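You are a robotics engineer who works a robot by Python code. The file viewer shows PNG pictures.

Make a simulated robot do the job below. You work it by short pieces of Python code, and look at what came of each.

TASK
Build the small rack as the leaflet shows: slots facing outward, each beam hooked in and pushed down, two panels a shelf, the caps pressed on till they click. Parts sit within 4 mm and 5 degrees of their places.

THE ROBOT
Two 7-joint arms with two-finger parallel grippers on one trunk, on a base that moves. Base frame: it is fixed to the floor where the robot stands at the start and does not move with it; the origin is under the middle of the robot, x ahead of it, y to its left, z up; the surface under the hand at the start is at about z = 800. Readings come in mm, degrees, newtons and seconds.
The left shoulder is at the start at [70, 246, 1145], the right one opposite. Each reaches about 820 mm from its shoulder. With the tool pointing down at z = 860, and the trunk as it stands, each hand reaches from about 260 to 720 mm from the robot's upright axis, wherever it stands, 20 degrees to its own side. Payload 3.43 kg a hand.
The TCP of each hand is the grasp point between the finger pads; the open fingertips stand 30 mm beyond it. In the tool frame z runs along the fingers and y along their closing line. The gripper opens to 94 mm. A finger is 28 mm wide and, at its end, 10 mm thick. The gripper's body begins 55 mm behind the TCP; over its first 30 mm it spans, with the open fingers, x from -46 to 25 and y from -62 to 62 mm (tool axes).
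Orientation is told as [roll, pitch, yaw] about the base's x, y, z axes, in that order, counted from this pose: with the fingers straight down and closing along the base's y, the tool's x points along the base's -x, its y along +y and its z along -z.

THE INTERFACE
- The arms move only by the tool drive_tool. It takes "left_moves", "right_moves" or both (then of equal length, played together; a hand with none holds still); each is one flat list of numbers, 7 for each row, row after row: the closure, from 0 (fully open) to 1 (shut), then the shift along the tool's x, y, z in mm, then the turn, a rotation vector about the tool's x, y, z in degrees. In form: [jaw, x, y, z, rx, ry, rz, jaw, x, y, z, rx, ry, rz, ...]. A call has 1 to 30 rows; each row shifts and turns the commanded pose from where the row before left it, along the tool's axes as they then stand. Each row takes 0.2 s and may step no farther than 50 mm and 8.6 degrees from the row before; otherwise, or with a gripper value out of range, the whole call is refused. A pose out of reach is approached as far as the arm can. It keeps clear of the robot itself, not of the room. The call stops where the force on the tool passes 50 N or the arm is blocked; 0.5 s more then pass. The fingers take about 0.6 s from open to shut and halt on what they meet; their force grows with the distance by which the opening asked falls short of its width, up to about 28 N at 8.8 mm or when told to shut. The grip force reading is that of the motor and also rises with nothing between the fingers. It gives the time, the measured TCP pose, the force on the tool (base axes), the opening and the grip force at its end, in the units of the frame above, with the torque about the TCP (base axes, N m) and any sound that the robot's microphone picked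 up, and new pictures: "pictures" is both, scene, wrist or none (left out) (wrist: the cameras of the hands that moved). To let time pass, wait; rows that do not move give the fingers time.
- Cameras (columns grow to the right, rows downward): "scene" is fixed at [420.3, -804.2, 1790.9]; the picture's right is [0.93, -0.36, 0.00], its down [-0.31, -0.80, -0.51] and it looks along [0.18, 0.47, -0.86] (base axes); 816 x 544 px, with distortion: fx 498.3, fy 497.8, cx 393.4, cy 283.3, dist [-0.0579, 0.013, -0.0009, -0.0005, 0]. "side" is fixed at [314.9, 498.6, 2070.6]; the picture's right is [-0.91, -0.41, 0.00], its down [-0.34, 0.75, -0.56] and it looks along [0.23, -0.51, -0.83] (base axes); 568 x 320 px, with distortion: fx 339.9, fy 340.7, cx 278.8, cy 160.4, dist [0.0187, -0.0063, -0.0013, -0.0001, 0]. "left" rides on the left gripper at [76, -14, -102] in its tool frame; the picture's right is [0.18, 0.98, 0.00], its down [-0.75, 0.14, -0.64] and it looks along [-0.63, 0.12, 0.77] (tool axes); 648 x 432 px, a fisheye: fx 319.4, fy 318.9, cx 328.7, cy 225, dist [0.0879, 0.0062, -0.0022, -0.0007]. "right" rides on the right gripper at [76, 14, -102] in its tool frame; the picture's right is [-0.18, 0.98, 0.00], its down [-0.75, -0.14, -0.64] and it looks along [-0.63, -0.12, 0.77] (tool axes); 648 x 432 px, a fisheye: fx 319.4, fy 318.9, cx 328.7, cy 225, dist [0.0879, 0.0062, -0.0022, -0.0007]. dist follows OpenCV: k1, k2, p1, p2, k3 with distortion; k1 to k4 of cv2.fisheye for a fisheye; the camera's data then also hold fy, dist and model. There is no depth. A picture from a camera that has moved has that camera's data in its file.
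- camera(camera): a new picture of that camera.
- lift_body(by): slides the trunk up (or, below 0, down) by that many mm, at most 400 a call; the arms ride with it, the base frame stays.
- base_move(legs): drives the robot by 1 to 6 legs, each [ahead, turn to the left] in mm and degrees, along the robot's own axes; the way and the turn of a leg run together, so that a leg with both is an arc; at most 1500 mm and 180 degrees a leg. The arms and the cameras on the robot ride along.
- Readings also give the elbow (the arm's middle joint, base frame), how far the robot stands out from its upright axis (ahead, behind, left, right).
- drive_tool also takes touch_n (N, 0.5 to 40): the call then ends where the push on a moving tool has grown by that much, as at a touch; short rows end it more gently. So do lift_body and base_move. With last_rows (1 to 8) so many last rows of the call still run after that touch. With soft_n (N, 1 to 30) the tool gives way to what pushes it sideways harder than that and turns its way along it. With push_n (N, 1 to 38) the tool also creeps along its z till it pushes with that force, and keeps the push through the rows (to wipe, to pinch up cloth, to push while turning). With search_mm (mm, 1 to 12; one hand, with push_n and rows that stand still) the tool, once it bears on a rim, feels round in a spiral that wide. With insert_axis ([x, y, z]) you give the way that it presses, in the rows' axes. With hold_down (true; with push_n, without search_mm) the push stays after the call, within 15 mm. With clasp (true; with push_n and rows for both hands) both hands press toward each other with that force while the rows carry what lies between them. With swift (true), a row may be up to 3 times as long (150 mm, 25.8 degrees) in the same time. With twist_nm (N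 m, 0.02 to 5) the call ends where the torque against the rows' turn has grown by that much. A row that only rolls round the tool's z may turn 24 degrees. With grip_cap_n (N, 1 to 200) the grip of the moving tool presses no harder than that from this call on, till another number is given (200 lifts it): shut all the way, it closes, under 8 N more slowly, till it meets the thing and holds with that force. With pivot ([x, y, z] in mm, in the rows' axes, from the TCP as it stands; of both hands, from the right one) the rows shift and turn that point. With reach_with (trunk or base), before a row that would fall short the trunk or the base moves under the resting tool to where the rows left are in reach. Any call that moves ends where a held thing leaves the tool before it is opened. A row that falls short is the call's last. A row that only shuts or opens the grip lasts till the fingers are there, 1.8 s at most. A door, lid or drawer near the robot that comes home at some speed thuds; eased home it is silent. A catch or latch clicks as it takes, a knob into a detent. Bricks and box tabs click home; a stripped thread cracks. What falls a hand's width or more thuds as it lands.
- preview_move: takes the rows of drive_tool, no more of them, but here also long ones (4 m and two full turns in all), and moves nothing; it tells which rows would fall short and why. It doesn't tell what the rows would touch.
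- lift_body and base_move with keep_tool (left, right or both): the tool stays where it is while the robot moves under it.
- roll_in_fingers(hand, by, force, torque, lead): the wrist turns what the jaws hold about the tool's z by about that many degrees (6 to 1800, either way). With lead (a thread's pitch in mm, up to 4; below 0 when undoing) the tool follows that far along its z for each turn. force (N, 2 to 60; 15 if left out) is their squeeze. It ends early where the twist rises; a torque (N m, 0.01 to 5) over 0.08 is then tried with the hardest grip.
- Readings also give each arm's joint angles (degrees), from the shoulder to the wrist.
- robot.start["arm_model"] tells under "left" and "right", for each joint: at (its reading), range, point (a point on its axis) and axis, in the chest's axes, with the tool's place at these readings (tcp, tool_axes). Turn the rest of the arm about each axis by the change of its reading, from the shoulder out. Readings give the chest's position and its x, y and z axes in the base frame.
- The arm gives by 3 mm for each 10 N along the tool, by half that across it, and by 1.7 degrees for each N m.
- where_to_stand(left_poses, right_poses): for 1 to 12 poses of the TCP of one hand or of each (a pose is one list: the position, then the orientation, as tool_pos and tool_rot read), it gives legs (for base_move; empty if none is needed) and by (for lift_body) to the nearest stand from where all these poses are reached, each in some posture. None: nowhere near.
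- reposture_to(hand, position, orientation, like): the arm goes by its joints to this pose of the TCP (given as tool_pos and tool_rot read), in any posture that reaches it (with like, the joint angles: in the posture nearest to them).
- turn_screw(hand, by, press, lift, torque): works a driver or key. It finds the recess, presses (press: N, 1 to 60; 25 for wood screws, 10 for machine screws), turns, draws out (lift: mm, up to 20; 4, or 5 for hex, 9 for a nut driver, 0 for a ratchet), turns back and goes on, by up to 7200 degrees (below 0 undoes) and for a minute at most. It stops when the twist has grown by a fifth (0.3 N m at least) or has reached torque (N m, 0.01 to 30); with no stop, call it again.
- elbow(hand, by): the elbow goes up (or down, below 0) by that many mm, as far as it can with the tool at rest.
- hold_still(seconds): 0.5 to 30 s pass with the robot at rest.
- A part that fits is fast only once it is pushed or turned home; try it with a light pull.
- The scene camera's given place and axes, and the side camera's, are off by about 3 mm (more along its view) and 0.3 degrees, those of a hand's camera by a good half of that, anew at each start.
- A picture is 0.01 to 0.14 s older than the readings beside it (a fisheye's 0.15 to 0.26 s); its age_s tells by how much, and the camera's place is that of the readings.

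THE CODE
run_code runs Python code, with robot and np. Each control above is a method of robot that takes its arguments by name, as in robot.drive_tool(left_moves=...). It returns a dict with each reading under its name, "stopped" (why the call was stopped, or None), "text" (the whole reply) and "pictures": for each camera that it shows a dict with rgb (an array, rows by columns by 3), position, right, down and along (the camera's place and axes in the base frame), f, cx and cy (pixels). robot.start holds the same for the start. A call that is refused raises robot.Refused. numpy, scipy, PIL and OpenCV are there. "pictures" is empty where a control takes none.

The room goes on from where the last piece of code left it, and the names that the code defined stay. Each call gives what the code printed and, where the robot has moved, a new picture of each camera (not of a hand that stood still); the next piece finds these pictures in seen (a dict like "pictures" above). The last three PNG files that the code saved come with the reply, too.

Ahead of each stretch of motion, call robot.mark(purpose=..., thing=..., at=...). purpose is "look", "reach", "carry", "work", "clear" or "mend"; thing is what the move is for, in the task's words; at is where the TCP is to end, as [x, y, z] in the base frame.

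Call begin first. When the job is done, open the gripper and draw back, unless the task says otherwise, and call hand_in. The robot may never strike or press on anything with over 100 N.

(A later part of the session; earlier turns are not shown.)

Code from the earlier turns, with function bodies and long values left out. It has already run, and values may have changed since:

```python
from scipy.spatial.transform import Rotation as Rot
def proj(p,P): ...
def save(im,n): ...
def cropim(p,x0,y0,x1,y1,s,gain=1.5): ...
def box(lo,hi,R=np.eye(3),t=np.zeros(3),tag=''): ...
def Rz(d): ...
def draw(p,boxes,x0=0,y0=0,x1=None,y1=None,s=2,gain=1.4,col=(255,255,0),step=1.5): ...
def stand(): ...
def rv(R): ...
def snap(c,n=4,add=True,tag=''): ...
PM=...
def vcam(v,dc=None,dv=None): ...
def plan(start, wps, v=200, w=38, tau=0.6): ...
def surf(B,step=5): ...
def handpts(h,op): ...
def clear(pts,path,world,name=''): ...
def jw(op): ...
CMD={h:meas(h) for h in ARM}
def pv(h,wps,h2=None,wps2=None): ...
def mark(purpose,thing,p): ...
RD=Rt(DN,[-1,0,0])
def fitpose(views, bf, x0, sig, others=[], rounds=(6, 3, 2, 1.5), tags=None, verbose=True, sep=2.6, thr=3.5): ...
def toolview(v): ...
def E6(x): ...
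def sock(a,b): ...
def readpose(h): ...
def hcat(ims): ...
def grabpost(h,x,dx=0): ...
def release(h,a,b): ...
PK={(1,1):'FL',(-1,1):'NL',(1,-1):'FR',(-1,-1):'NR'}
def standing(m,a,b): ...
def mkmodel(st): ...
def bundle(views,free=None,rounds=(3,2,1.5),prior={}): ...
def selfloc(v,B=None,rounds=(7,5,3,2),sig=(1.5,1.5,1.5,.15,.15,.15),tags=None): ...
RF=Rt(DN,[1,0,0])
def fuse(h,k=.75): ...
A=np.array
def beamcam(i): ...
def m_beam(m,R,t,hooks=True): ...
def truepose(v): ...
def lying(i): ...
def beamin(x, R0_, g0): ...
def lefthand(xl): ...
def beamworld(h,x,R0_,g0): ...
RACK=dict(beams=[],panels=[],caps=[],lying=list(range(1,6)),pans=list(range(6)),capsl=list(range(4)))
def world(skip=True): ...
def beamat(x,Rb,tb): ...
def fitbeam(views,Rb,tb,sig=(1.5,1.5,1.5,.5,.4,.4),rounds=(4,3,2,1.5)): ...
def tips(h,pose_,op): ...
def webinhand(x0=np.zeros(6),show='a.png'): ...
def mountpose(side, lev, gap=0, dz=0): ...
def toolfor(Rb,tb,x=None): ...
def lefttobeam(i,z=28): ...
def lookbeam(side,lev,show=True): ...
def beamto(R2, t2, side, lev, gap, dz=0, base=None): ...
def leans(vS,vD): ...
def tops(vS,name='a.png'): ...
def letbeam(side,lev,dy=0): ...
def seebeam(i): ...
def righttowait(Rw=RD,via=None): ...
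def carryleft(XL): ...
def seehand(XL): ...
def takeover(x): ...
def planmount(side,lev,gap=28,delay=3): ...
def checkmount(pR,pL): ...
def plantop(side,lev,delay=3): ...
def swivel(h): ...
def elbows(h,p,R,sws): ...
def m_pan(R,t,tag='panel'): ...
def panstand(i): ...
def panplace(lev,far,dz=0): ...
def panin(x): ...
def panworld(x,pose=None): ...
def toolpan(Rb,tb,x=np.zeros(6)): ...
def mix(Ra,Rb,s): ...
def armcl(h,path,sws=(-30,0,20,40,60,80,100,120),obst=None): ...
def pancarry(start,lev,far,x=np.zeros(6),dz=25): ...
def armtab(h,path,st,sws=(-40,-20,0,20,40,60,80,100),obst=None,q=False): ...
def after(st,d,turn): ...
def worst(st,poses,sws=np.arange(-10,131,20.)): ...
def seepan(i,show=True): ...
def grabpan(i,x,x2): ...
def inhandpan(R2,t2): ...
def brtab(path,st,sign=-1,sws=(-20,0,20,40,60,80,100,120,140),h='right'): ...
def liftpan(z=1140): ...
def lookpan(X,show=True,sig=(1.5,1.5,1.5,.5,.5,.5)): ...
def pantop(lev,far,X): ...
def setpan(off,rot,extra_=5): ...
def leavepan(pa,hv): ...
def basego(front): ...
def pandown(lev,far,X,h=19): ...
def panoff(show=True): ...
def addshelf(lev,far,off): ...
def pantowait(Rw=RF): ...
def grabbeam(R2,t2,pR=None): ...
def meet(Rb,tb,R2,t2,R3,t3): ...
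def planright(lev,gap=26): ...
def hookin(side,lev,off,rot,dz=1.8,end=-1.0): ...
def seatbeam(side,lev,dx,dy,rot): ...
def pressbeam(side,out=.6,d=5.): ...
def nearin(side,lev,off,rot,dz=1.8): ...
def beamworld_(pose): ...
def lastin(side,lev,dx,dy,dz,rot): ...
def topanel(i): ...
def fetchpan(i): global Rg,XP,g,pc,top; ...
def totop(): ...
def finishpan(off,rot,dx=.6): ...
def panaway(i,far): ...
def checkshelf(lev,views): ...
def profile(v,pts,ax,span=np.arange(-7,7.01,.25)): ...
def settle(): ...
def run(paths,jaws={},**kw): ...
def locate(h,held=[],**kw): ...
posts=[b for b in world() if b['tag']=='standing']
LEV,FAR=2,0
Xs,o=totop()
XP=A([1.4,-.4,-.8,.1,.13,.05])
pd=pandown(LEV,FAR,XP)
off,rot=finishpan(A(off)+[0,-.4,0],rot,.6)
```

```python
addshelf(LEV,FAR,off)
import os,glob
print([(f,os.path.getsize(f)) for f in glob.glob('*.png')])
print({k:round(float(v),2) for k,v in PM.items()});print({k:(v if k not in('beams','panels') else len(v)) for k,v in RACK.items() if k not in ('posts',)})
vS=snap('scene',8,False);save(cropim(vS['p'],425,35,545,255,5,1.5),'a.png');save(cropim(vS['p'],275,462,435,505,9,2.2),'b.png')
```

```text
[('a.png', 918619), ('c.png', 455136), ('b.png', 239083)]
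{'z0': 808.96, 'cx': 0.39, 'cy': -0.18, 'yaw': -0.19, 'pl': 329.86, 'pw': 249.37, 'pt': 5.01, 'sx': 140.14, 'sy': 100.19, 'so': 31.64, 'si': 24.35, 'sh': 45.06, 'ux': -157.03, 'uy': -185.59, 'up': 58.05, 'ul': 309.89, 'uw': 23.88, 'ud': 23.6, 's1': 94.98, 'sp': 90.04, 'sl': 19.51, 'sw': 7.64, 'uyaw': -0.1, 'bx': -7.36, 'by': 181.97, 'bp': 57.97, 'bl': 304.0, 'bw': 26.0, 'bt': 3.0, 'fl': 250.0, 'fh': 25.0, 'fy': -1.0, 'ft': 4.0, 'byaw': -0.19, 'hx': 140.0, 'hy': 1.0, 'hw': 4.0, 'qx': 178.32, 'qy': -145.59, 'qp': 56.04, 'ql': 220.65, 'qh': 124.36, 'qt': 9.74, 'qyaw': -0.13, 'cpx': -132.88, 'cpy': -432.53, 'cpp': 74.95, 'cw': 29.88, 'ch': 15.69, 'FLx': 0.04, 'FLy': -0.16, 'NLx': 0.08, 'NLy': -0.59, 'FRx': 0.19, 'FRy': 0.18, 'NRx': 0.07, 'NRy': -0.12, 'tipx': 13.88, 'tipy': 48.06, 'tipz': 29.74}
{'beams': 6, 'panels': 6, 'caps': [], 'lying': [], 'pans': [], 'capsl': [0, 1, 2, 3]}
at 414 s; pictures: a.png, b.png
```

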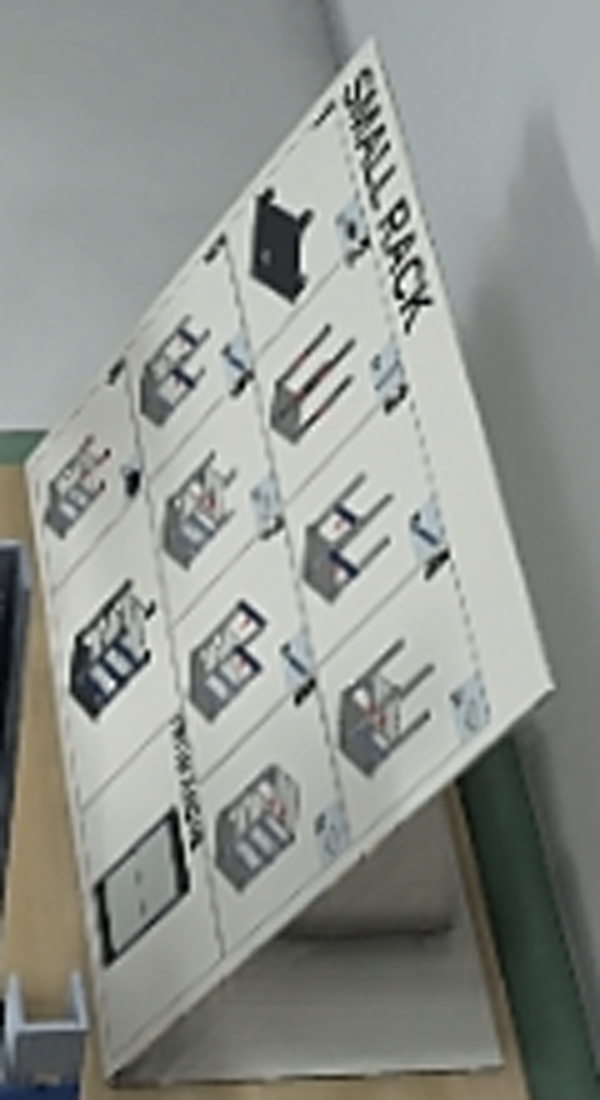

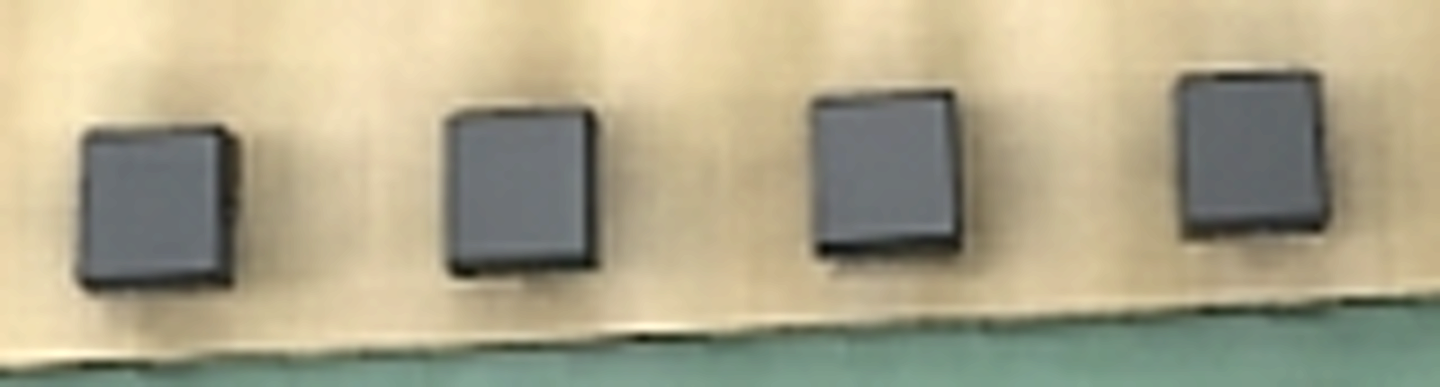

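```python
sb=stand();sf=(-486,-85,24.7,1246)
capP=[A([PM['cpx']+PM['cpp']*i,PM['cpy'],859.]) for i in range(4)]
def pt_(a,b): return sock(a,b)+[0,0,1146]
for nm,Rr in[('RF',RF),('x=+Y',Rz(90)@RF),('x=-Y',Rz(-90)@RF),('RD',RD)]:
    print('==',nm,Rr[:,0])
    print(' back');armtab('right',[(capP[0],Rr),(capP[1],Rr),(pt_(-1,-1),Rr),(pt_(-1,1),Rr)],sb,sws=(40,60,80,100,120,140),obst=posts,q=True)
    print(' front');armtab('right',[(capP[2],Rr),(capP[3],Rr),(pt_(1,-1),Rr),(pt_(1,1),Rr)],sf,sws=(40,60,80,100,120,140),obst=posts,q=True)
```

```text
== RF [1. 0. 0.]
 back
[-133 -433  859]  273/ -3/215  273/  0/263  273/  0/300  273/ 10/317  273/ 43/316  273/ 41/298
      best q [118  77  23 101  73  59  29] sw 119.99999999999999
[ -58 -433  859]  281/-28/222  281/-22/263  281/  0/294  281/ 45/308  281/ 62/306  281/ 57/291
      best q [96 69 47 82 82 63 17] sw 119.99999999999999
[-140 -100 1146]  116/-99/203  139/  2/236  157/ 32/249  165/ 52/243  165/ 44/224  165/ 31/199
      best q [108  39  80  92  68 111  41] sw 100.0
[-139  100 1146]  134/  8/151  139/ 12/156  150/ 14/157  163/ 14/155  165/ 13/149  165/ 10/140
      best q [101  -8  84  33  63 117  27] sw 100.0
 front
[  17 -433  859]  229/  1/198  248/  9/246  261/ 24/291  268/ 36/319  267/ 36/328  258/  4/316
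      best q [112 108  40 107  52  77   9] sw 100.0
[  92 -433  859]  215/ -3/226  232/  4/268  244/ 10/304  250/ 15/324  250/ 29/326  243/ 32/311
      best q [137  69  -8  91 101  46  10] sw 140.0
[ 140 -101 1146]  120/-99/230  140/  5/258  156/ 32/271  165/ 51/265  165/ 40/245  165/ 29/219
      best q [112  48  74  85  68 112  23] sw 100.0
[ 141   99 1146]   61/  7/178   86/ 25/186  110/ 30/190  130/ 31/186  144/ 28/177  153/ 24/163
      best q [102   8  82  43  63 116  20] sw 100.0
== x=+Y [0. 1. 0.]
 back
[-133 -433  859]  273/ -3/215  273/  0/263  273/  0/300  273/ 10/317  273/ 43/316  273/ 41/298
      best q [118  77  23 101  73  59 -61] sw 119.99999999999999
[ -58 -433  859]  281/-28/222  281/-22/263  281/  0/294  281/ 45/308  281/ 62/306  281/ 57/291
      best q [ 96  69  47  82  82  63 -73] sw 119.99999999999999
[-140 -100 1146]  116/-99/203  139/  2/236  157/ 32/249  165/ 52/243  165/ 44/224  165/ 31/199
      best q [108  39  80  92  68 111 -49] sw 100.0
[-139  100 1146]  134/  8/151  139/ 12/156  150/ 14/157  163/ 14/155  165/ 13/149  165/ 10/140
      best q [101  -8  84  33  63 117 -63] sw 100.0
 front
[  17 -433  859]  229/  1/198  248/  9/246  261/ 24/291  268/ 36/319  267/ 36/328  258/  4/316
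      best q [112 108  40 107  52  77 -81] sw 100.0
[  92 -433  859]  215/ -3/226  232/  4/268  244/ 10/304  250/ 15/324  250/ 29/326  243/ 32/311
      best q [137  69  -8  91 101  46 -80] sw 140.0
[ 140 -101 1146]  120/-99/230  140/  5/258  156/ 32/271  165/ 51/265  165/ 40/245  165/ 29/219
      best q [112  48  74  85  68 112 -67] sw 100.0
[ 141   99 1146]   61/  7/178   86/ 25/186  110/ 30/190  130/ 31/186  144/ 28/177  153/ 24/163
      best q [102   8  82  43  63 116 -70] sw 100.0
== x=-Y [ 0. -1.  0.]
 back
[-133 -433  859]  273/ -3/215  273/  0/263  273/  0/300  273/ 10/317  273/ 43/316  273/ 41/298
      best q [118  77  23 101  73  59 119] sw 119.99999999999999
[ -58 -433  859]  281/-28/222  281/-22/263  281/  0/294  281/ 45/308  281/ 62/306  281/ 57/291
      best q [ 96  69  47  82  82  63 107] sw 119.99999999999999
[-140 -100 1146]  116/-99/203  139/  2/236  157/ 32/249  165/ 52/243  165/ 44/224  165/ 31/199
      best q [ 108   39   80   92  -40 -111   23] sw 100.0
[-139  100 1146]  134/  8/151  139/ 12/156  150/ 14/157  163/ 14/155  165/ 13/149  165/ 10/140
      best q [101  -8  84  33  63 117 117] sw 100.0
 front
[  17 -433  859]  229/  1/198  248/  9/246  261/ 24/291  268/ 36/319  267/ 36/328  258/  4/316
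      best q [112 108  40 107  52  77  99] sw 100.0
[  92 -433  859]  215/ -3/226  232/  4/268  244/ 10/304  250/ 15/324  250/ 29/326  243/ 32/311
      best q [137  69  -8  91 101  46 100] sw 140.0
[ 140 -101 1146]  120/-99/230  140/  5/258  156/ 32/271  165/ 51/265  165/ 40/245  165/ 29/219
      best q [112  48  74  85  68 112 113] sw 100.0
[ 141   99 1146]   61/  7/178   86/ 25/186  110/ 30/190  130/ 31/186  144/ 28/177  153/ 24/163
      best q [102   8  82  43  63 116 110] sw 100.0
== RD [-1.  0.  0.]
 back
[-133 -433  859]  273/ -3/215  273/  0/263  273/  0/300  273/ 10/317  273/ 43/316  273/ 41/298
      best q [118  77  23 101 -76 -59  61] sw 119.99999999999999
[ -58 -433  859]  281/-28/222  281/-22/263  281/  0/294  281/ 45/308  281/ 62/306  281/ 57/291
      best q [ 96  69  47  82 -64 -63  51] sw 119.99999999999999
[-140 -100 1146]  116/-99/203  139/  2/236  157/ 32/249  165/ 52/243  165/ 44/224  165/ 31/199
      best q [ 108   39   80   92  -40 -111  113] sw 100.0
[-139  100 1146]  134/  8/151  139/ 12/156  150/ 14/157  163/ 14/155  165/ 13/149  165/ 10/140
      best q [ 101   -8   84   33   63  117 -153] sw 100.0
 front
[  17 -433  859]  229/  1/198  248/  9/246  261/ 24/291  268/ 36/319  267/ 36/328  258/  4/316
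      best q [112 108  40 107 -85 -77  52] sw 100.0
[  92 -433  859]  215/ -3/226  232/  4/268  244/ 10/304  250/ 15/324  250/ 29/326  243/ 32/311
      best q [137  69  -8  91 -55 -46  34] sw 140.0
[ 140 -101 1146]  120/-99/230  140/  5/258  156/ 32/271  165/ 51/265  165/ 40/245  165/ 29/219
      best q [ 112   48   74   85  -39 -112   96] sw 100.0
[ 141   99 1146]   61/  7/178   86/ 25/186  110/ 30/190  130/ 31/186  144/ 28/177  153/ 24/163
      best q [ 102    8   82   43  -39 -116   98] sw 100.0
at 414 s; pictures: none, as the robot has not moved
```

```python
CW,CHT=PM['cw'],PM['ch'];PTOP=PM['z0']+PM['pt']+PM['ul'];print(PTOP)
def m_cap(R,t,tag='cap'): return [box([-CW/2,-CW/2,0],[CW/2,CW/2,CHT],R,t,tag)]   # t: middle of the cap's lower rim
def capat(i): return A([PM['cpx']+PM['cpp']*i,PM['cpy'],PM['z0']])
GZ=35.0  # TCP over the cap's lower rim
def tocap0():
    p,R=CMD['right'];g=capat(0)+[0,0,GZ]
    w=[(p+[-46,0,0],R,90),(A([-200,-75,1105.]),mix(RF,R,.82)),(A([-195,-215,1075.]),mix(RF,R,.42)),(g+[-15,25,110],RF),(g+[0,0,34],RF,130)]
    return plan(CMD['right'],w,v=220,w=40,tau=.5),g
pa,g=tocap0();print(len(pa));clear(handpts('right',24),pa[:6],world(),'hand');clear(handpts('right',48),pa[6:],world(),'hand');pv('right',pa[2::3]+[pa[-1],(g,RF)])
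brtab(pa[::3]+[pa[-1],(g,RF)],stand(),sws=(80,100,120,140))
armtab('right',pa[::3]+[pa[-1]],stand(),sws=(80,100,120,140),obst=posts)
print([ (j['range']) for j in robot.start['arm_model']['right']['joints']] if 'joints' in robot.start['arm_model']['right'] else robot.start['arm_model']['right'].keys())
```

```text
1123.8566727511975
24
clear hand 6 {'shelf': (6.6, 1, [14.0, -12.0, 30.0]), 'standing': (12.4, 5, [-14.0, 22.0, 30.0])}
clear hand 18 {'standing': (6.5, 1, [14.0, 34.0, 30.0]), 'mweb': (21.0, 1, [8.0, 24.0, 30.0])}
preview right every row is in reach
[-136  -28 1089]  15(5)/105  20(6)/ 99  24(6)/105  23(2)/120  best [ 101   12   52  105 -110 -140  -87]
[-176  -34 1091]   6(6)/127   0(6)/120  10(6)/131  20(2)/153  best [ 115   -2   42  110  -88 -136  -72]
[-198  -82 1102] -99(1)/138 -99(1)/142   9(6)/159  25(2)/177  best [ 124    3   46  118  -73 -128  -63]
[-197 -149 1089] -99(1)/144  -3(6)/149  18(4)/158  18(4)/158  best [ 116   26   56  126  -70 -133  -56]
[-193 -219 1070]  -6(6)/131  12(4)/131  12(4)/131  12(4)/131  best [ 102   52   71  132  -70 -134  -59]
[-173 -306 1018]  13(4)/136  13(4)/136  13(4)/136  13(4)/136  best [  42   73  130  130  -79 -127  -76]
[-151 -391  962] -29(3)/225  13(1)/225  12(1)/225  16(1)/225  best [ 153   52   -9  117  -62  -49 -117]
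[-137 -426  897] -32(3)/230   0(3)/230  30(1)/230  30(1)/230  best [ 140   76    6  106  -72  -62 -117]
[-133 -433  878] -29(3)/212   4(3)/212  40(1)/212  35(1)/212  best [ 130   77   14  103  -74  -61 -119]
[-133 -433  844] -23(3)/178  13(3)/178  44(4)/178  44(4)/178  best [ 108   77   32   99  -77  -58 -119]
[-136  -28 1089]  105/ 26/180   99/ 20/192  105/ 24/190  120/ 23/166
[-176  -34 1091]  127/  6/164  120/  0/175  131/ 10/175  153/ 20/154
[-198  -82 1102]  138/-99/157  142/-99/159  159/  9/159  177/ 25/144
[-197 -149 1089]  144/-99/158  149/ -3/162  158/ 18/160  158/ 18/146
[-193 -219 1070]  131/ -6/171  131/ 12/173  131/ 12/170  131/ 12/159
[-173 -306 1018]  136/ 13/221  136/ 13/224  136/ 13/222  136/ 13/212
[-151 -391  962]  225/  2/290  225/ 13/298  225/ 12/296  225/ 16/273
[-137 -426  897]  267/  3/304  267/  0/318  267/ 30/315  267/ 30/292
[-133 -433  878]  273/  2/303  273/  4/319  273/ 40/317  273/ 35/296
dict_keys(['at', 'range', 'point', 'axis', 'slides', 'tcp', 'tool_axes'])
at 414 s; pictures: scene, side
```

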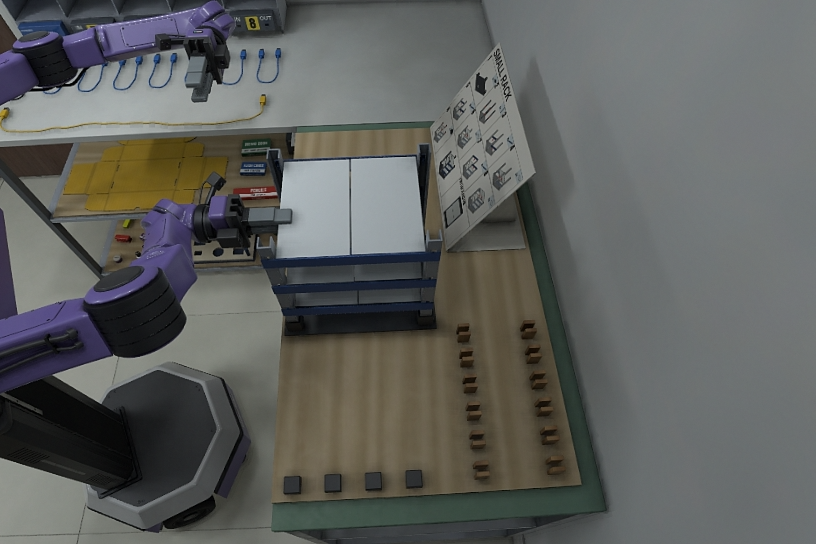

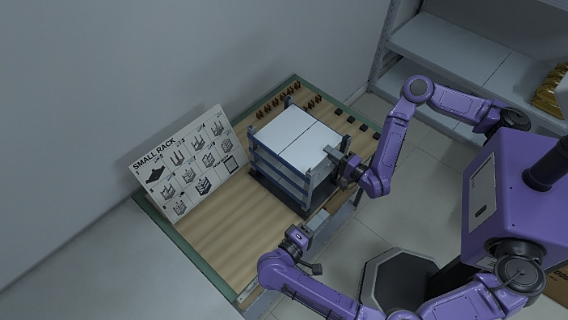

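```python
def tocap0():
    p,R=CMD['right'];g=capat(0)+[0,0,GZ]
    w=[(p+[-42,-2,0],R,90),(A([p[0]-42,-32,1150.]),R),(A([-135,-110,1203.]),mix(RF,R,.72)),(A([-100,-270,1140.]),mix(RF,R,.3)),(g+[6,14,125],RF),(g+[0,0,34],RF,130)]
    return plan(CMD['right'],w,v=220,w=40,tau=.5),g
pa,g=tocap0();print(len(pa));clear(handpts('right',24),pa[:13],world(),'hand');clear(handpts('right',48),pa[13:],world(),'hand');pv('right',pa[2::3]+[pa[-1],(g,RF)])
brtab(pa[::2]+[pa[-1],(g,RF)],stand(),sws=(100,120,140))
print(robot.start['arm_model']['right']['range'])
```

```text
26
clear hand 13 {'shelf': (6.4, 2, [14.0, -12.0, 30.0]), 'standing': (22.7, 6, [-14.0, -22.0, 30.0])}
clear hand 13 {}
preview right every row is in reach
[-136  -28 1089]  20(6)/ 99  24(6)/105  23(2)/120  best [ 101   12   52  105 -110 -140  -87]
[-161  -29 1092]  10(6)/113  16(6)/122  21(2)/141  best [ 114   -1   41  108  -94 -134  -76]
[-172  -36 1138]   0(6)/129  12(6)/145  24(2)/162  best [ 121    2   45  114  -89 -134  -77]
[-157  -67 1174]  -6(6)/143  17(6)/159  27(4)/165  best [ 129    9   48  116  -83 -125  -81]
[-139 -104 1195]  -1(6)/158  26(6)/164  27(4)/164  best [ 136   16   48  117  -77 -115  -85]
[-126 -150 1187]  11(6)/157  26(4)/157  26(4)/157  best [ 126   34   59  118  -72 -127  -81]
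[-115 -200 1168]  25(6)/148  25(4)/148  22(1)/148  best [ 132   42   52  118  -69 -114  -85]
[-105 -250 1147]  26(4)/154  26(4)/154  16(1)/154  best [ 115   59   71  117  -66 -125  -83]
[-106 -304 1101]  26(4)/165  21(1)/165  13(1)/165  best [ 121   69   60  117  -67 -111  -90]
[-116 -360 1037]  27(4)/196  15(1)/196  12(1)/196  best [131  79  41 116 -69 -98 -98]
[-125 -409  974]  20(1)/248  11(1)/248  16(1)/248  best [ 150   87   15  111  -70  -89 -108]
[-130 -426  922]   6(3)/256  22(1)/256  24(1)/256  best [ 145   58   -8  107  -57  -47 -127]
[-133 -432  883]   4(3)/217  37(1)/217  34(1)/217  best [ 132   77   11  104  -73  -61 -119]
[-133 -433  878]   4(3)/212  40(1)/212  35(1)/212  best [ 130   77   14  103  -74  -61 -119]
[-133 -433  844]  13(3)/178  44(4)/178  44(4)/178  best [ 108   77   32   99  -77  -58 -119]
[[-66.0, 170.0], [-23.0, 147.0], [-147.0, 147.0], [2.0, 144.0], [-164.0, 164.0], [-164.0, 164.0], [-172.0, 172.0]]
at 414 s; pictures: scene, side
```

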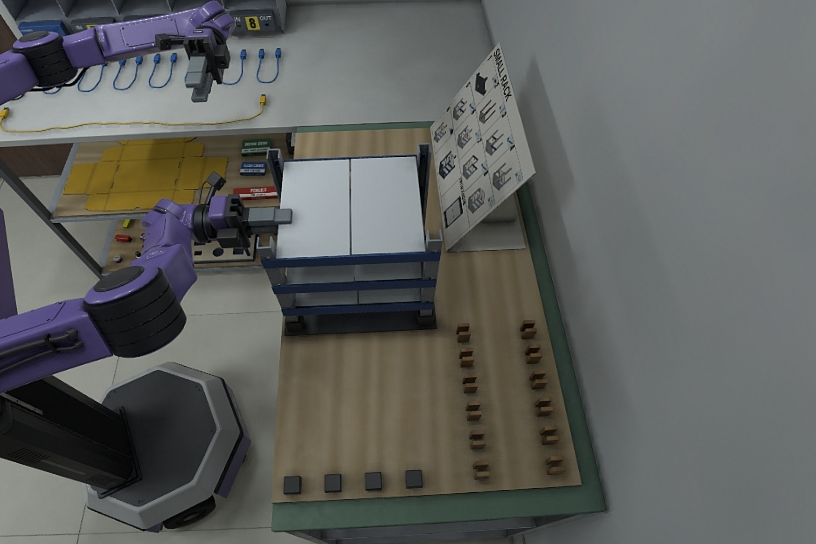

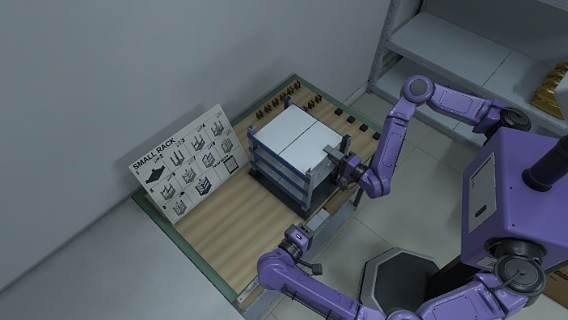

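```python
mark('clear','panel',pa[3][0])
run({'right':[CMD['right']]},{'right':jw(24)})
mark('reach','cap',g)
r=run({'right':pa},{'right':[jw(24)]*13+[jw(48)]})
settle()
def seecap(i):
    CMD['right']=readpose('right');RACK['capsl']=[k for k in RACK['capsl'] if k!=i];t=capat(i)
    v=locate('right',m_cap(np.eye(3),t));CMD['right']=v['true']
    x=fitpose([v],lambda x:m_cap(*beamat(x,np.eye(3),t)),np.zeros(6),[2,2,1.5,.02,.02,2],world(),rounds=(6,4,2.5,1.5))
    R2,t2=beamat(x,np.eye(3),t)
    save(draw(vcam(v),m_cap(R2,t2)+world(),s=2.2,gain=1.6),'a.png')
    u=proj(vcam(v),t2[None]+[0,0,8])[0].astype(int);save(hcat([draw(vcam(v),m_cap(R2,t2),u[0]-55,u[1]-55,u[0]+55,u[1]+55,7,2.2),cropim(v['p'],u[0]-55,u[1]-55,u[0]+55,u[1]+55,7,2.2)]),'b.png')
    print('tool - cap',CMD['right'][0]-t2,rv(CMD['right'][1]@RF.T));return x,R2,t2
x,R2,t2=seecap(0);print(swivel('right'))
```

```text
R t=414.1 p=[-133.9  -26.  1089.6] err=[-1.7  1.8  0.3] rot=[-0.05 -0.09  0.1 ] F=[-0.4  1.  -0.6] M=[ 0.04  0.   -0.02] op=24.4 g=0.0 q=[  97   14   56  104 -114 -140  -91] el=[-246. -295. 1274.]
   >> left_mean force: [0.25, -0.06, -0.07]
   >> right_mean force: [0.15, -0.54, 0.26]
R t=419.9 p=[-132.7 -431.4  880.5] err=[0.2 1.2 2.5] rot=[-0.3  0.1  0.2] F=[ 0.4 -0.3  0. ] M=[0.03 0.01 0.05] op=48.3 g=0.1 q=[ 101   85   48  103  -77  -71 -116] el=[-358. -612. 1241.]
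locate right [-134.32 -432.36  879.96] vs read [-1.76 -0.37 -1.32] [-0.04  0.09 -0.04] sg [0.2  0.34 0.32]
fit [ 0.93 -0.03  1.33 -0.    0.    0.21] +- [0.17 0.05 0.36 0.02 0.02 0.21] n [150] med 0.09
tool - cap [-2.37  0.2  69.68] [-0.33  0.19  0.16]
(np.float64(108.0), np.float64(3.911271254903495))
at 420 s; pictures: scene, right, side, a.png, b.png
```

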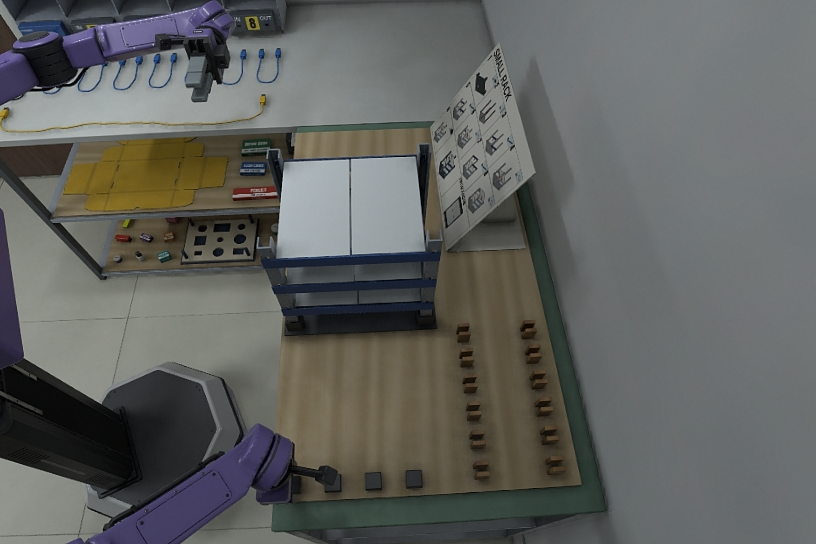

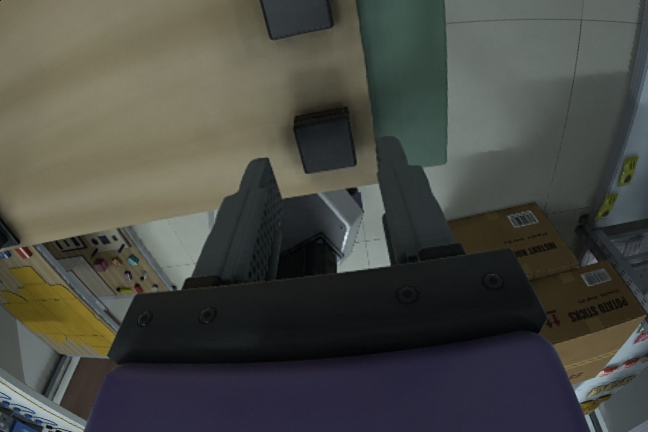

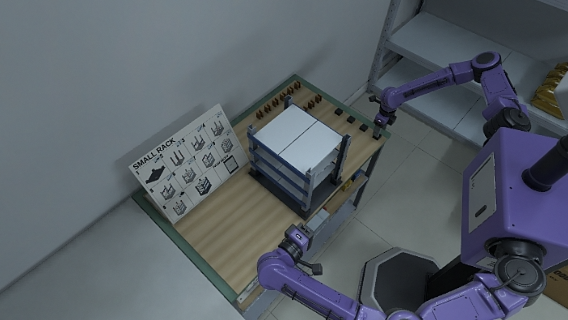

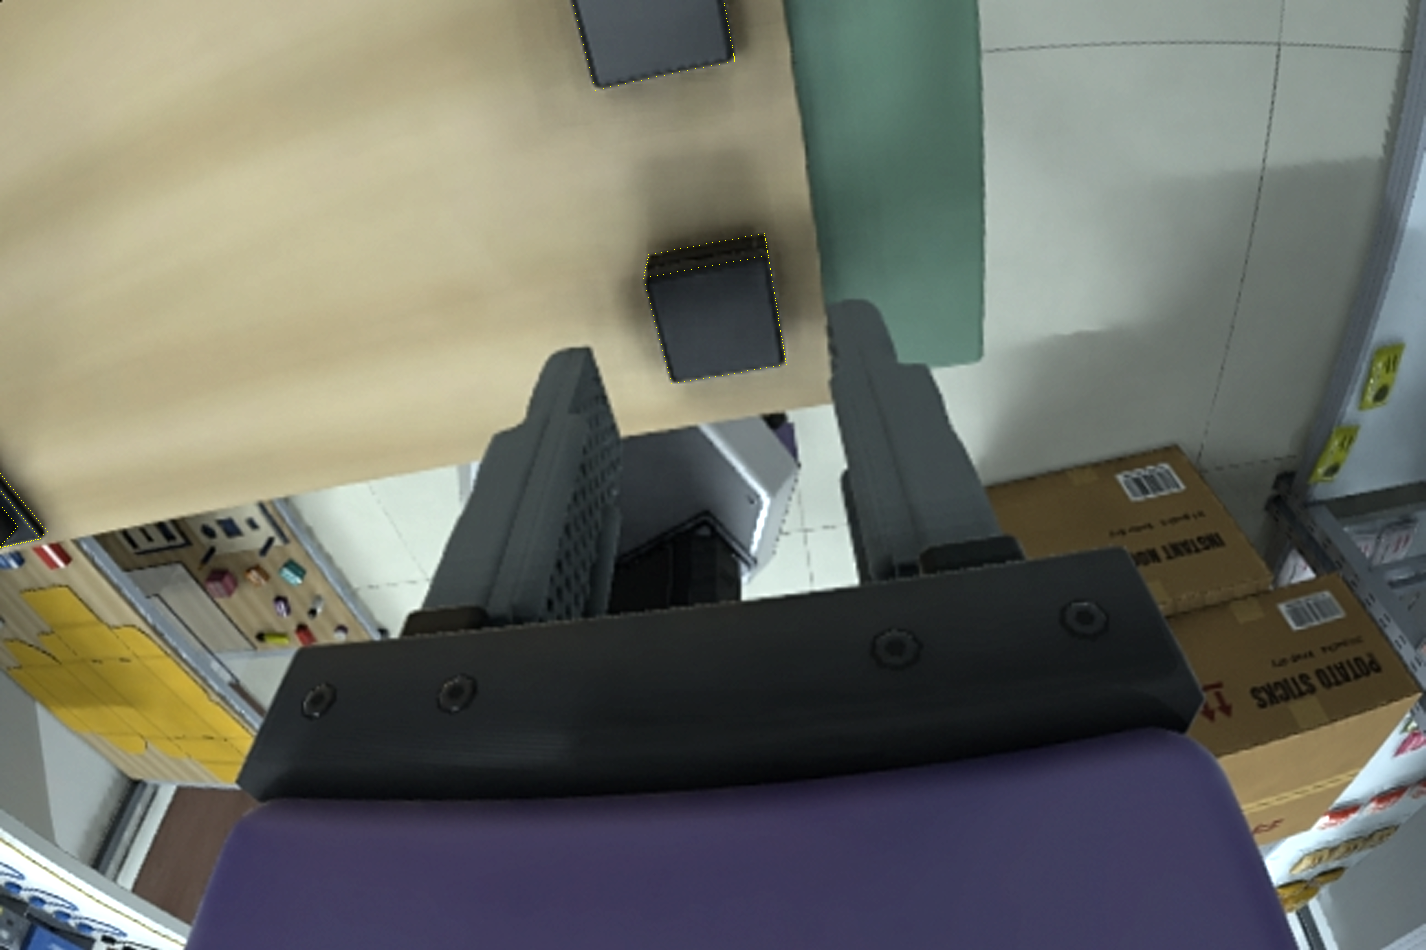

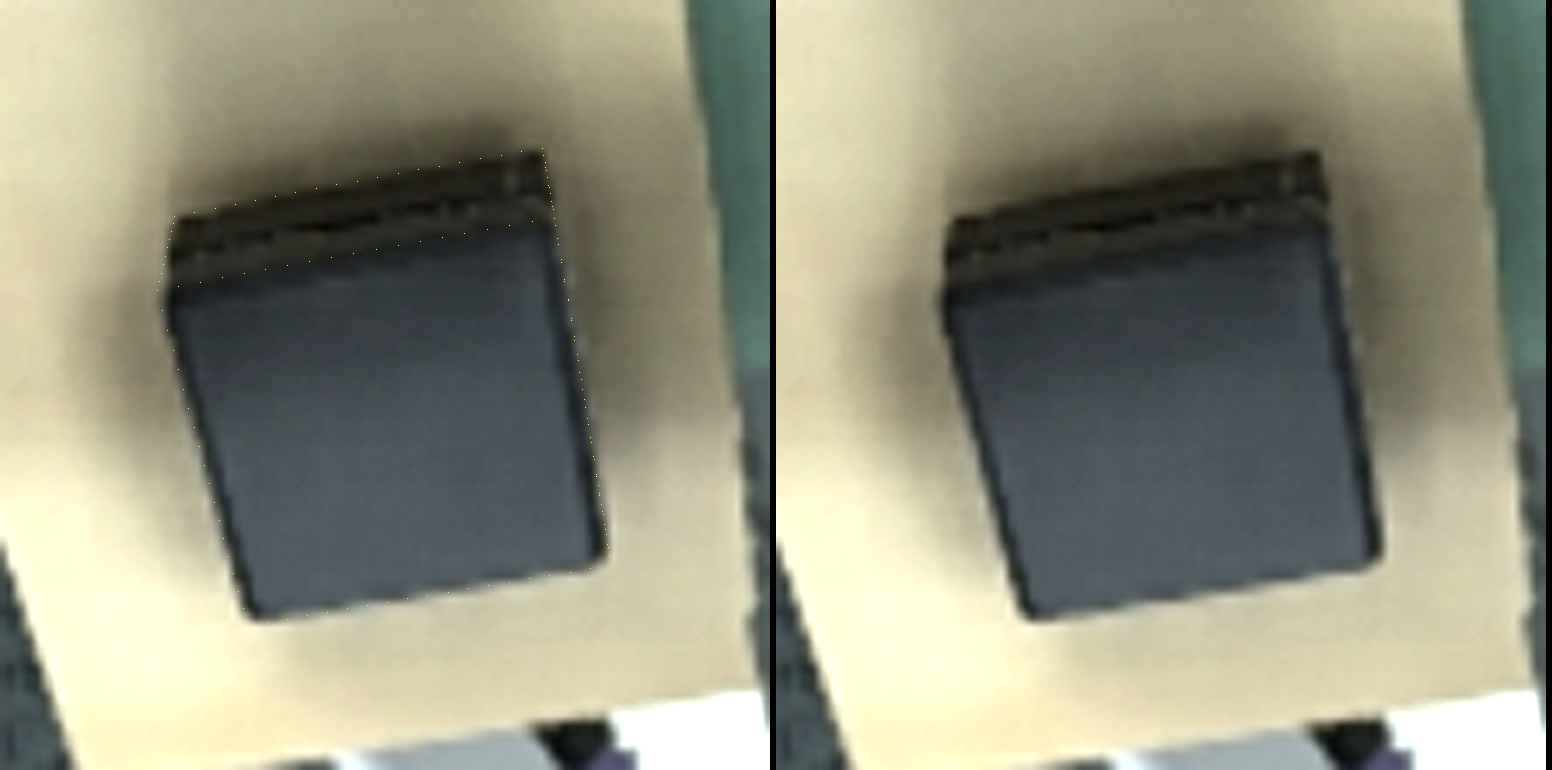

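```python
def downcap(i,x,dz=0):
    t=capat(i)+[x[0]-.45*x[2],x[1],0];g=t+[0,0,GZ+dz];Rg=Rz(float(np.clip(x[5],-3,3))*.7)@RF
    r=run({'right':plan(CMD['right'],[(g+[0,0,16],Rg),(g,Rg)],v=65,tau=.4)})
    CMD['right']=readpose('right');v=locate('right',m_cap(np.eye(3),t));print('tool - cap (located)',v['true'][0]-t,'read',CMD['right'][0]-t)
    p,R=CMD['right'];y=capinhand(v,np.concatenate([R.T@(t-p),[0,0,0]]),[2,2,2,.05,.05,1]);return t,v,y
RCP=RF.T   # cap axes in the tool frame
def cap_t(y): return m_cap(E6(y)@RCP,y[:3])
def capinhand(v,y0,sig,show=True,rounds=(4,2.5,1.5)):
    vt=toolview(v);y=fitpose([vt],cap_t,y0,sig,[],rounds=rounds)
    if show:
        u=proj(vcam(vt),A(y[:3])[None]+[0,0,-8])[0].astype(int);save(hcat([draw(vcam(vt),cap_t(y),u[0]-60,u[1]-65,u[0]+60,u[1]+55,6,3),cropim(v['p'],u[0]-60,u[1]-65,u[0]+60,u[1]+55,6,3)]),'b.png')
    return y
t,v,y=downcap(0,x,.5)
```

```text
R t=421.9 p=[-131.1 -431.3  845.1] err=[1.4 1.3 0.6] rot=[ 0.3   0.1  -0.05] F=[-0.4 -0.1 -0.1] M=[ 0.03 -0.02 -0.02] op=48.3 g=0.1 q=[  96   80   47   99  -78  -62 -119] el=[-342. -600. 1235.]
locate right [-132.04 -432.35  844.39] vs read [-1.15 -1.19 -1.13] [-0.06  0.04  0.  ] sg [0.22 0.26 0.34]
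tool - cap (located) [ 0.51  0.21 35.43] read [ 1.66  1.4  36.56]
fit [-0.06  0.32 34.56  0.   -0.    0.15] +- [0.16 0.04 0.24 0.05 0.05 0.16] n [154] med 0.08
at 422 s; pictures: scene, right, side, b.png
```

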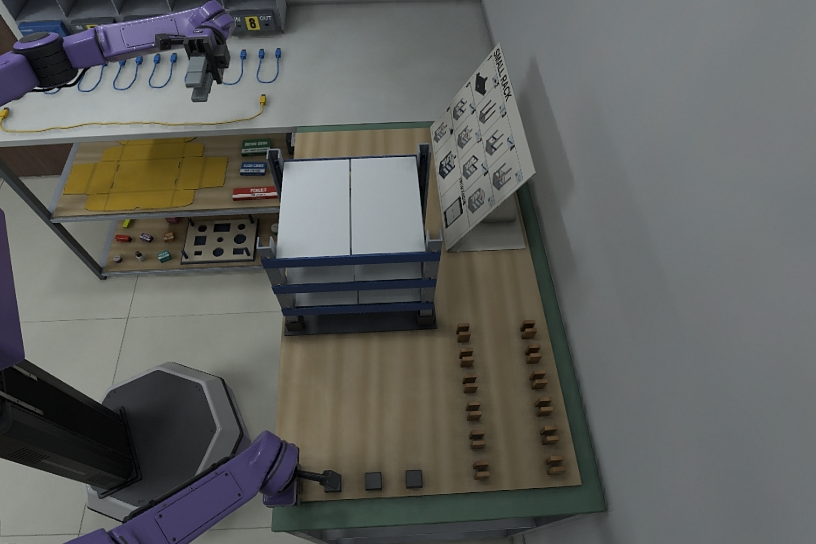

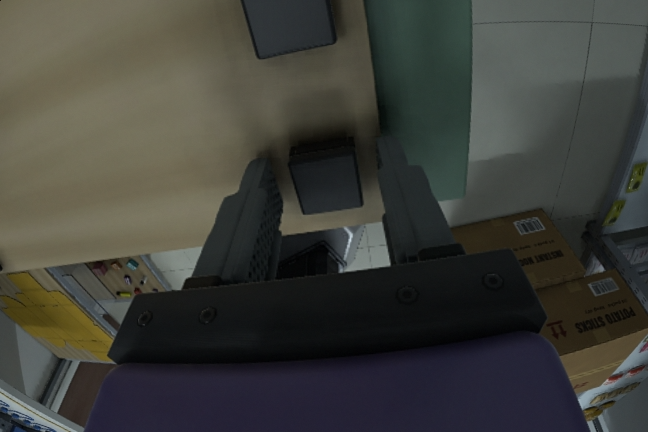

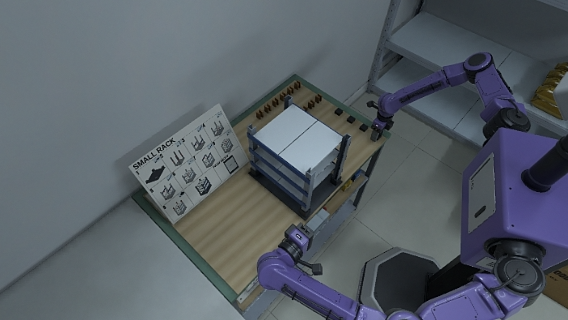

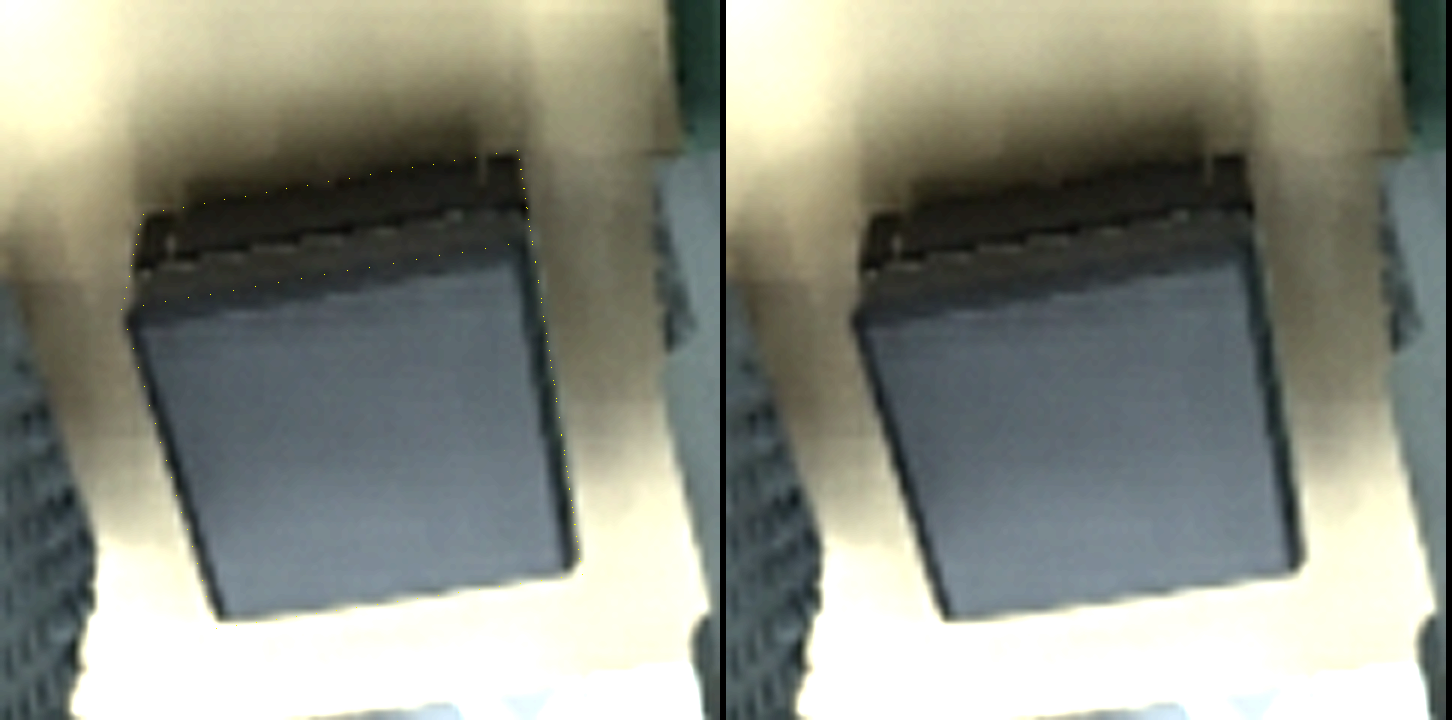

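```python
def gripcap(y):
    p,R=CMD['right'];q=(p+[0,0,-np.clip(y[2]-34,0,3)],R)
    r=run({'right':[q,q,q]},{'right':[1.]});CMD['right']=readpose('right')
    v=snap('right',5,False);y0=A(y);y0[1]=0;y0[5]=0;y0[2]-=np.clip(y[2]-34,0,3)
    return capinhand(v,y0,[1,.5,1,.3,.5,.5])
def postat(a,b): k=PK[a,b];return Rz(PM['yaw'])@[a*PM['sx']+PM[k+'x'],b*PM['sy']+PM[k+'y'],0]+[PM['cx'],PM['cy'],PTOP]
def capgoal(a,b,y,h):
    Rg=Rz(PM['yaw'])@RF;return postat(a,b)+[0,0,h]-Rg@A(y[:3]),Rg
def capcarry(a,b,y,h=13):
    p,R=CMD['right'];g,Rg=capgoal(a,b,y,h)
    w=[(p+[0,3,45],R,130),(A([(p[0]+g[0])/2+(15 if a<0 else 0),-300,1095.]),Rg),(A([g[0]*.95+p[0]*.05,-175,1205.]),Rg)]
    if b>0: w+=[(g+[0,-70,36],Rg)]
    w+=[(g+[0,-6,22],Rg),(g,Rg,90)]
    return plan(CMD['right'],w,v=230,w=38,tau=.5),g,Rg
YC=gripcap(y)
pc,g,Rg=capcarry(-1,-1,YC);clear(surf(cap_t(YC)),pc,world(),'cap');clear(handpts('right',30),pc,world(),'hand');pv('right',pc[2::3]+[pc[-1],(g-[0,0,25],Rg)]);print(g)
```

```text
R t=422.8 p=[-131.1 -430.8  844.9] err=[-0.2  0.3 -0.1] rot=[-0.01 -0.03  0.06] F=[0.3 1.  2. ] M=[ 0.03  0.04 -0.01] op=30.0 g=28.1 q=[  96   80   47   99  -78  -62 -119] el=[-341. -597. 1239.]
   >> left_mean force: [-0.02, -0.01, -0.36]
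   >> right_mean force: [0.11, 0.86, 2.67]
fit [ 0.19  0.   33.41 -0.03 -0.12  0.11] +- [0.37 0.5  0.51 0.29 0.43 0.41] n [47] med 0.08
clear cap 17 {'standing': (13.0, 16, [9.0, -9.0, 33.0])}
clear hand 17 {'standing': (16.7, 16, [8.0, 15.0, 30.0])}
preview right every row is in reach
[-140.19 -100.03 1170.27]
at 423 s; pictures: scene, right, side, b.png
```

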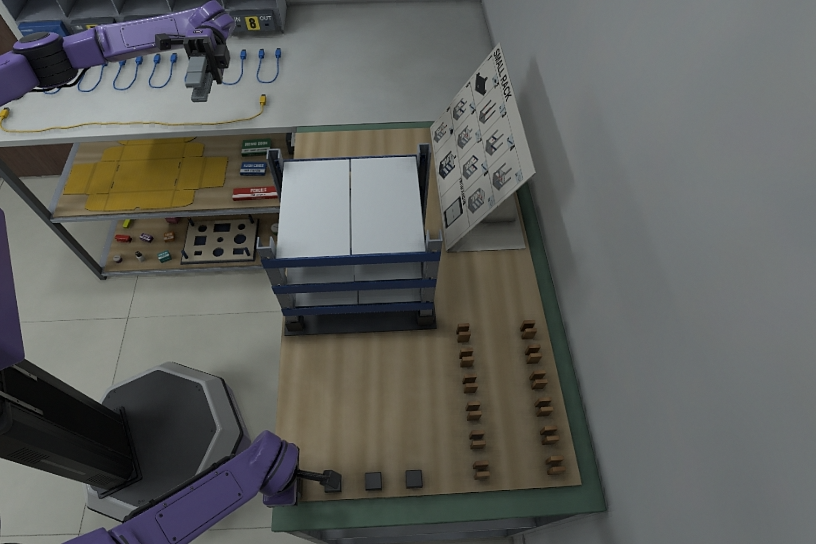

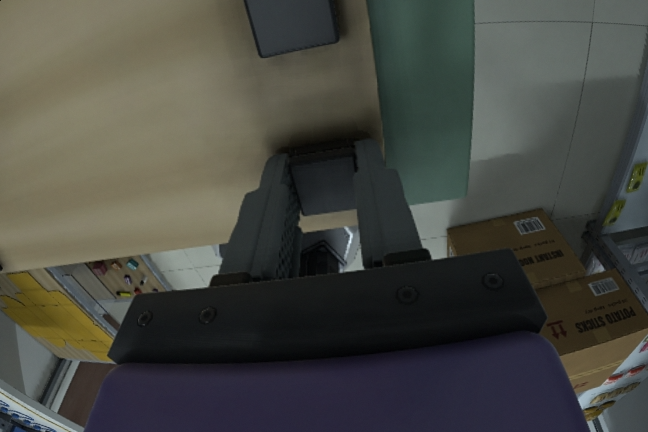

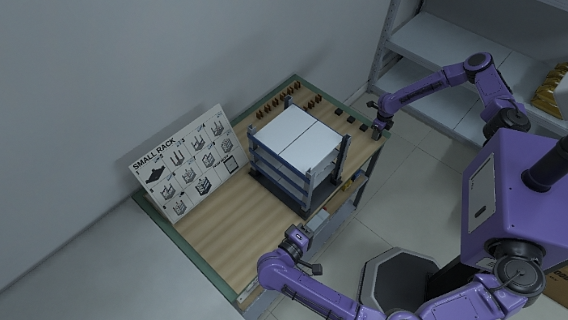

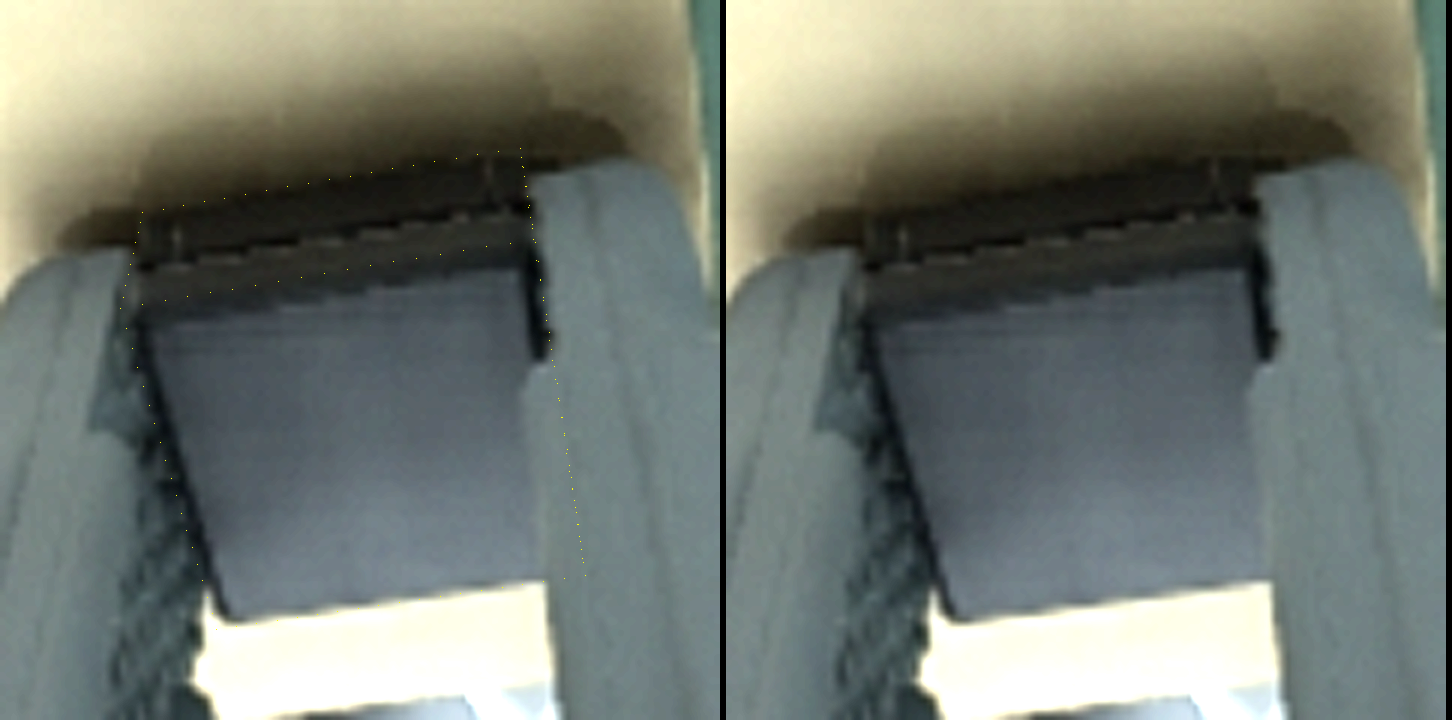

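```python
YC=A([-.3,.75,35.,0,0,0])
pc,g,Rg=capcarry(-1,-1,YC);mark('carry','cap',g-[0,0,22])
r=run({'right':pc});settle()
def topbox(R,t,L=30):  # upper end of an upright, t the middle of its top
    return R,t
def lookcap(a,b,show=True,h0=None):
    CMD['right']=readpose('right');p,R=CMD['right'];capB=m_cap(R@E6(YC)@RCP,p+R@YC[:3])
    v=locate('right',capB);CMD['right']=v['true'];p,R=v['true']
    vt=toolview(v);vt['occ']=[dict(k,lo=k['lo']-.8,hi=k['hi']+.8) for k in cap_t(YC)]
    P0=[k for k in standing(PM,a,b) if k['tag']=='post'];foot=postat(a,b)-[0,0,290]
    def totool(B): return [dict(k,R=R.T@k['R'],t=R.T@(k['t']-p)) for k in B]
    def bf(x):
        Q=Rot.from_rotvec([-x[1]/290,x[0]/290,np.radians(x[3])]).as_matrix()
        return totool([dict(k,R=Q@k['R'],t=Q@(k['t']-foot)+foot+[0,0,x[2]]) for k in P0])
    oth=totool([k for k in world() if k['tag'] not in('standing','slot')])
    x=fitpose([vt],bf,np.zeros(4),[2,2,.4,.5],oth,rounds=(6,4,2.5,1.5))
    top=postat(a,b)+x[:3];c=p+R@YC[:3];off=c-top;rot=rv(R@E6(YC)@RCP@Rz(PM['yaw']+x[3]*.5).T)
    print('cap rim - upright top',off,'rot',rot)
    if show:
        B=bf(x)+cap_t(YC);u=proj(vcam(vt),A([[0,0,45.]]))[0].astype(int);bx=(u[0]-65,u[1]-85,u[0]+65,u[1]+70)
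        save(hcat([draw(vcam(vt),B+[dict(k,skip=True) for k in oth],*bx,6,2),cropim(v['p'],*bx,6,2)]),'b.png')
        save(draw(vcam(v),world(),s=2.2,gain=1.5),'a.png')
    return off,rot,x
off,rot,xp=lookcap(-1,-1)
```

```text
R t=426.7 p=[-141.8 -100.8 1167.1] err=[-2.1 -1.5 -4.8] rot=[-0.1  -0.1   0.19] F=[-0.7  0.1  0. ] M=[ 0.01  0.03 -0.01] op=29.9 g=27.8 q=[ 118   37   70   91  -34 -107  -72] el=[-257. -415. 1360.]
locate right [-141.87 -101.11 1167.65] vs read [-1.04 -0.25 -0.81] [ 0.05  0.1  -0.04] sg [0.2  0.27 0.22]
fit [-0.02 -0.05 -0.   -0.  ] +- [1.83 0.83 0.4  0.5 ] n [4] med 0.09
cap rim - upright top [-2.09 -1.83  8.8 ] rot [-0.08 -0.08  0.07]
at 427 s; pictures: scene, right, side, b.png, a.png
```

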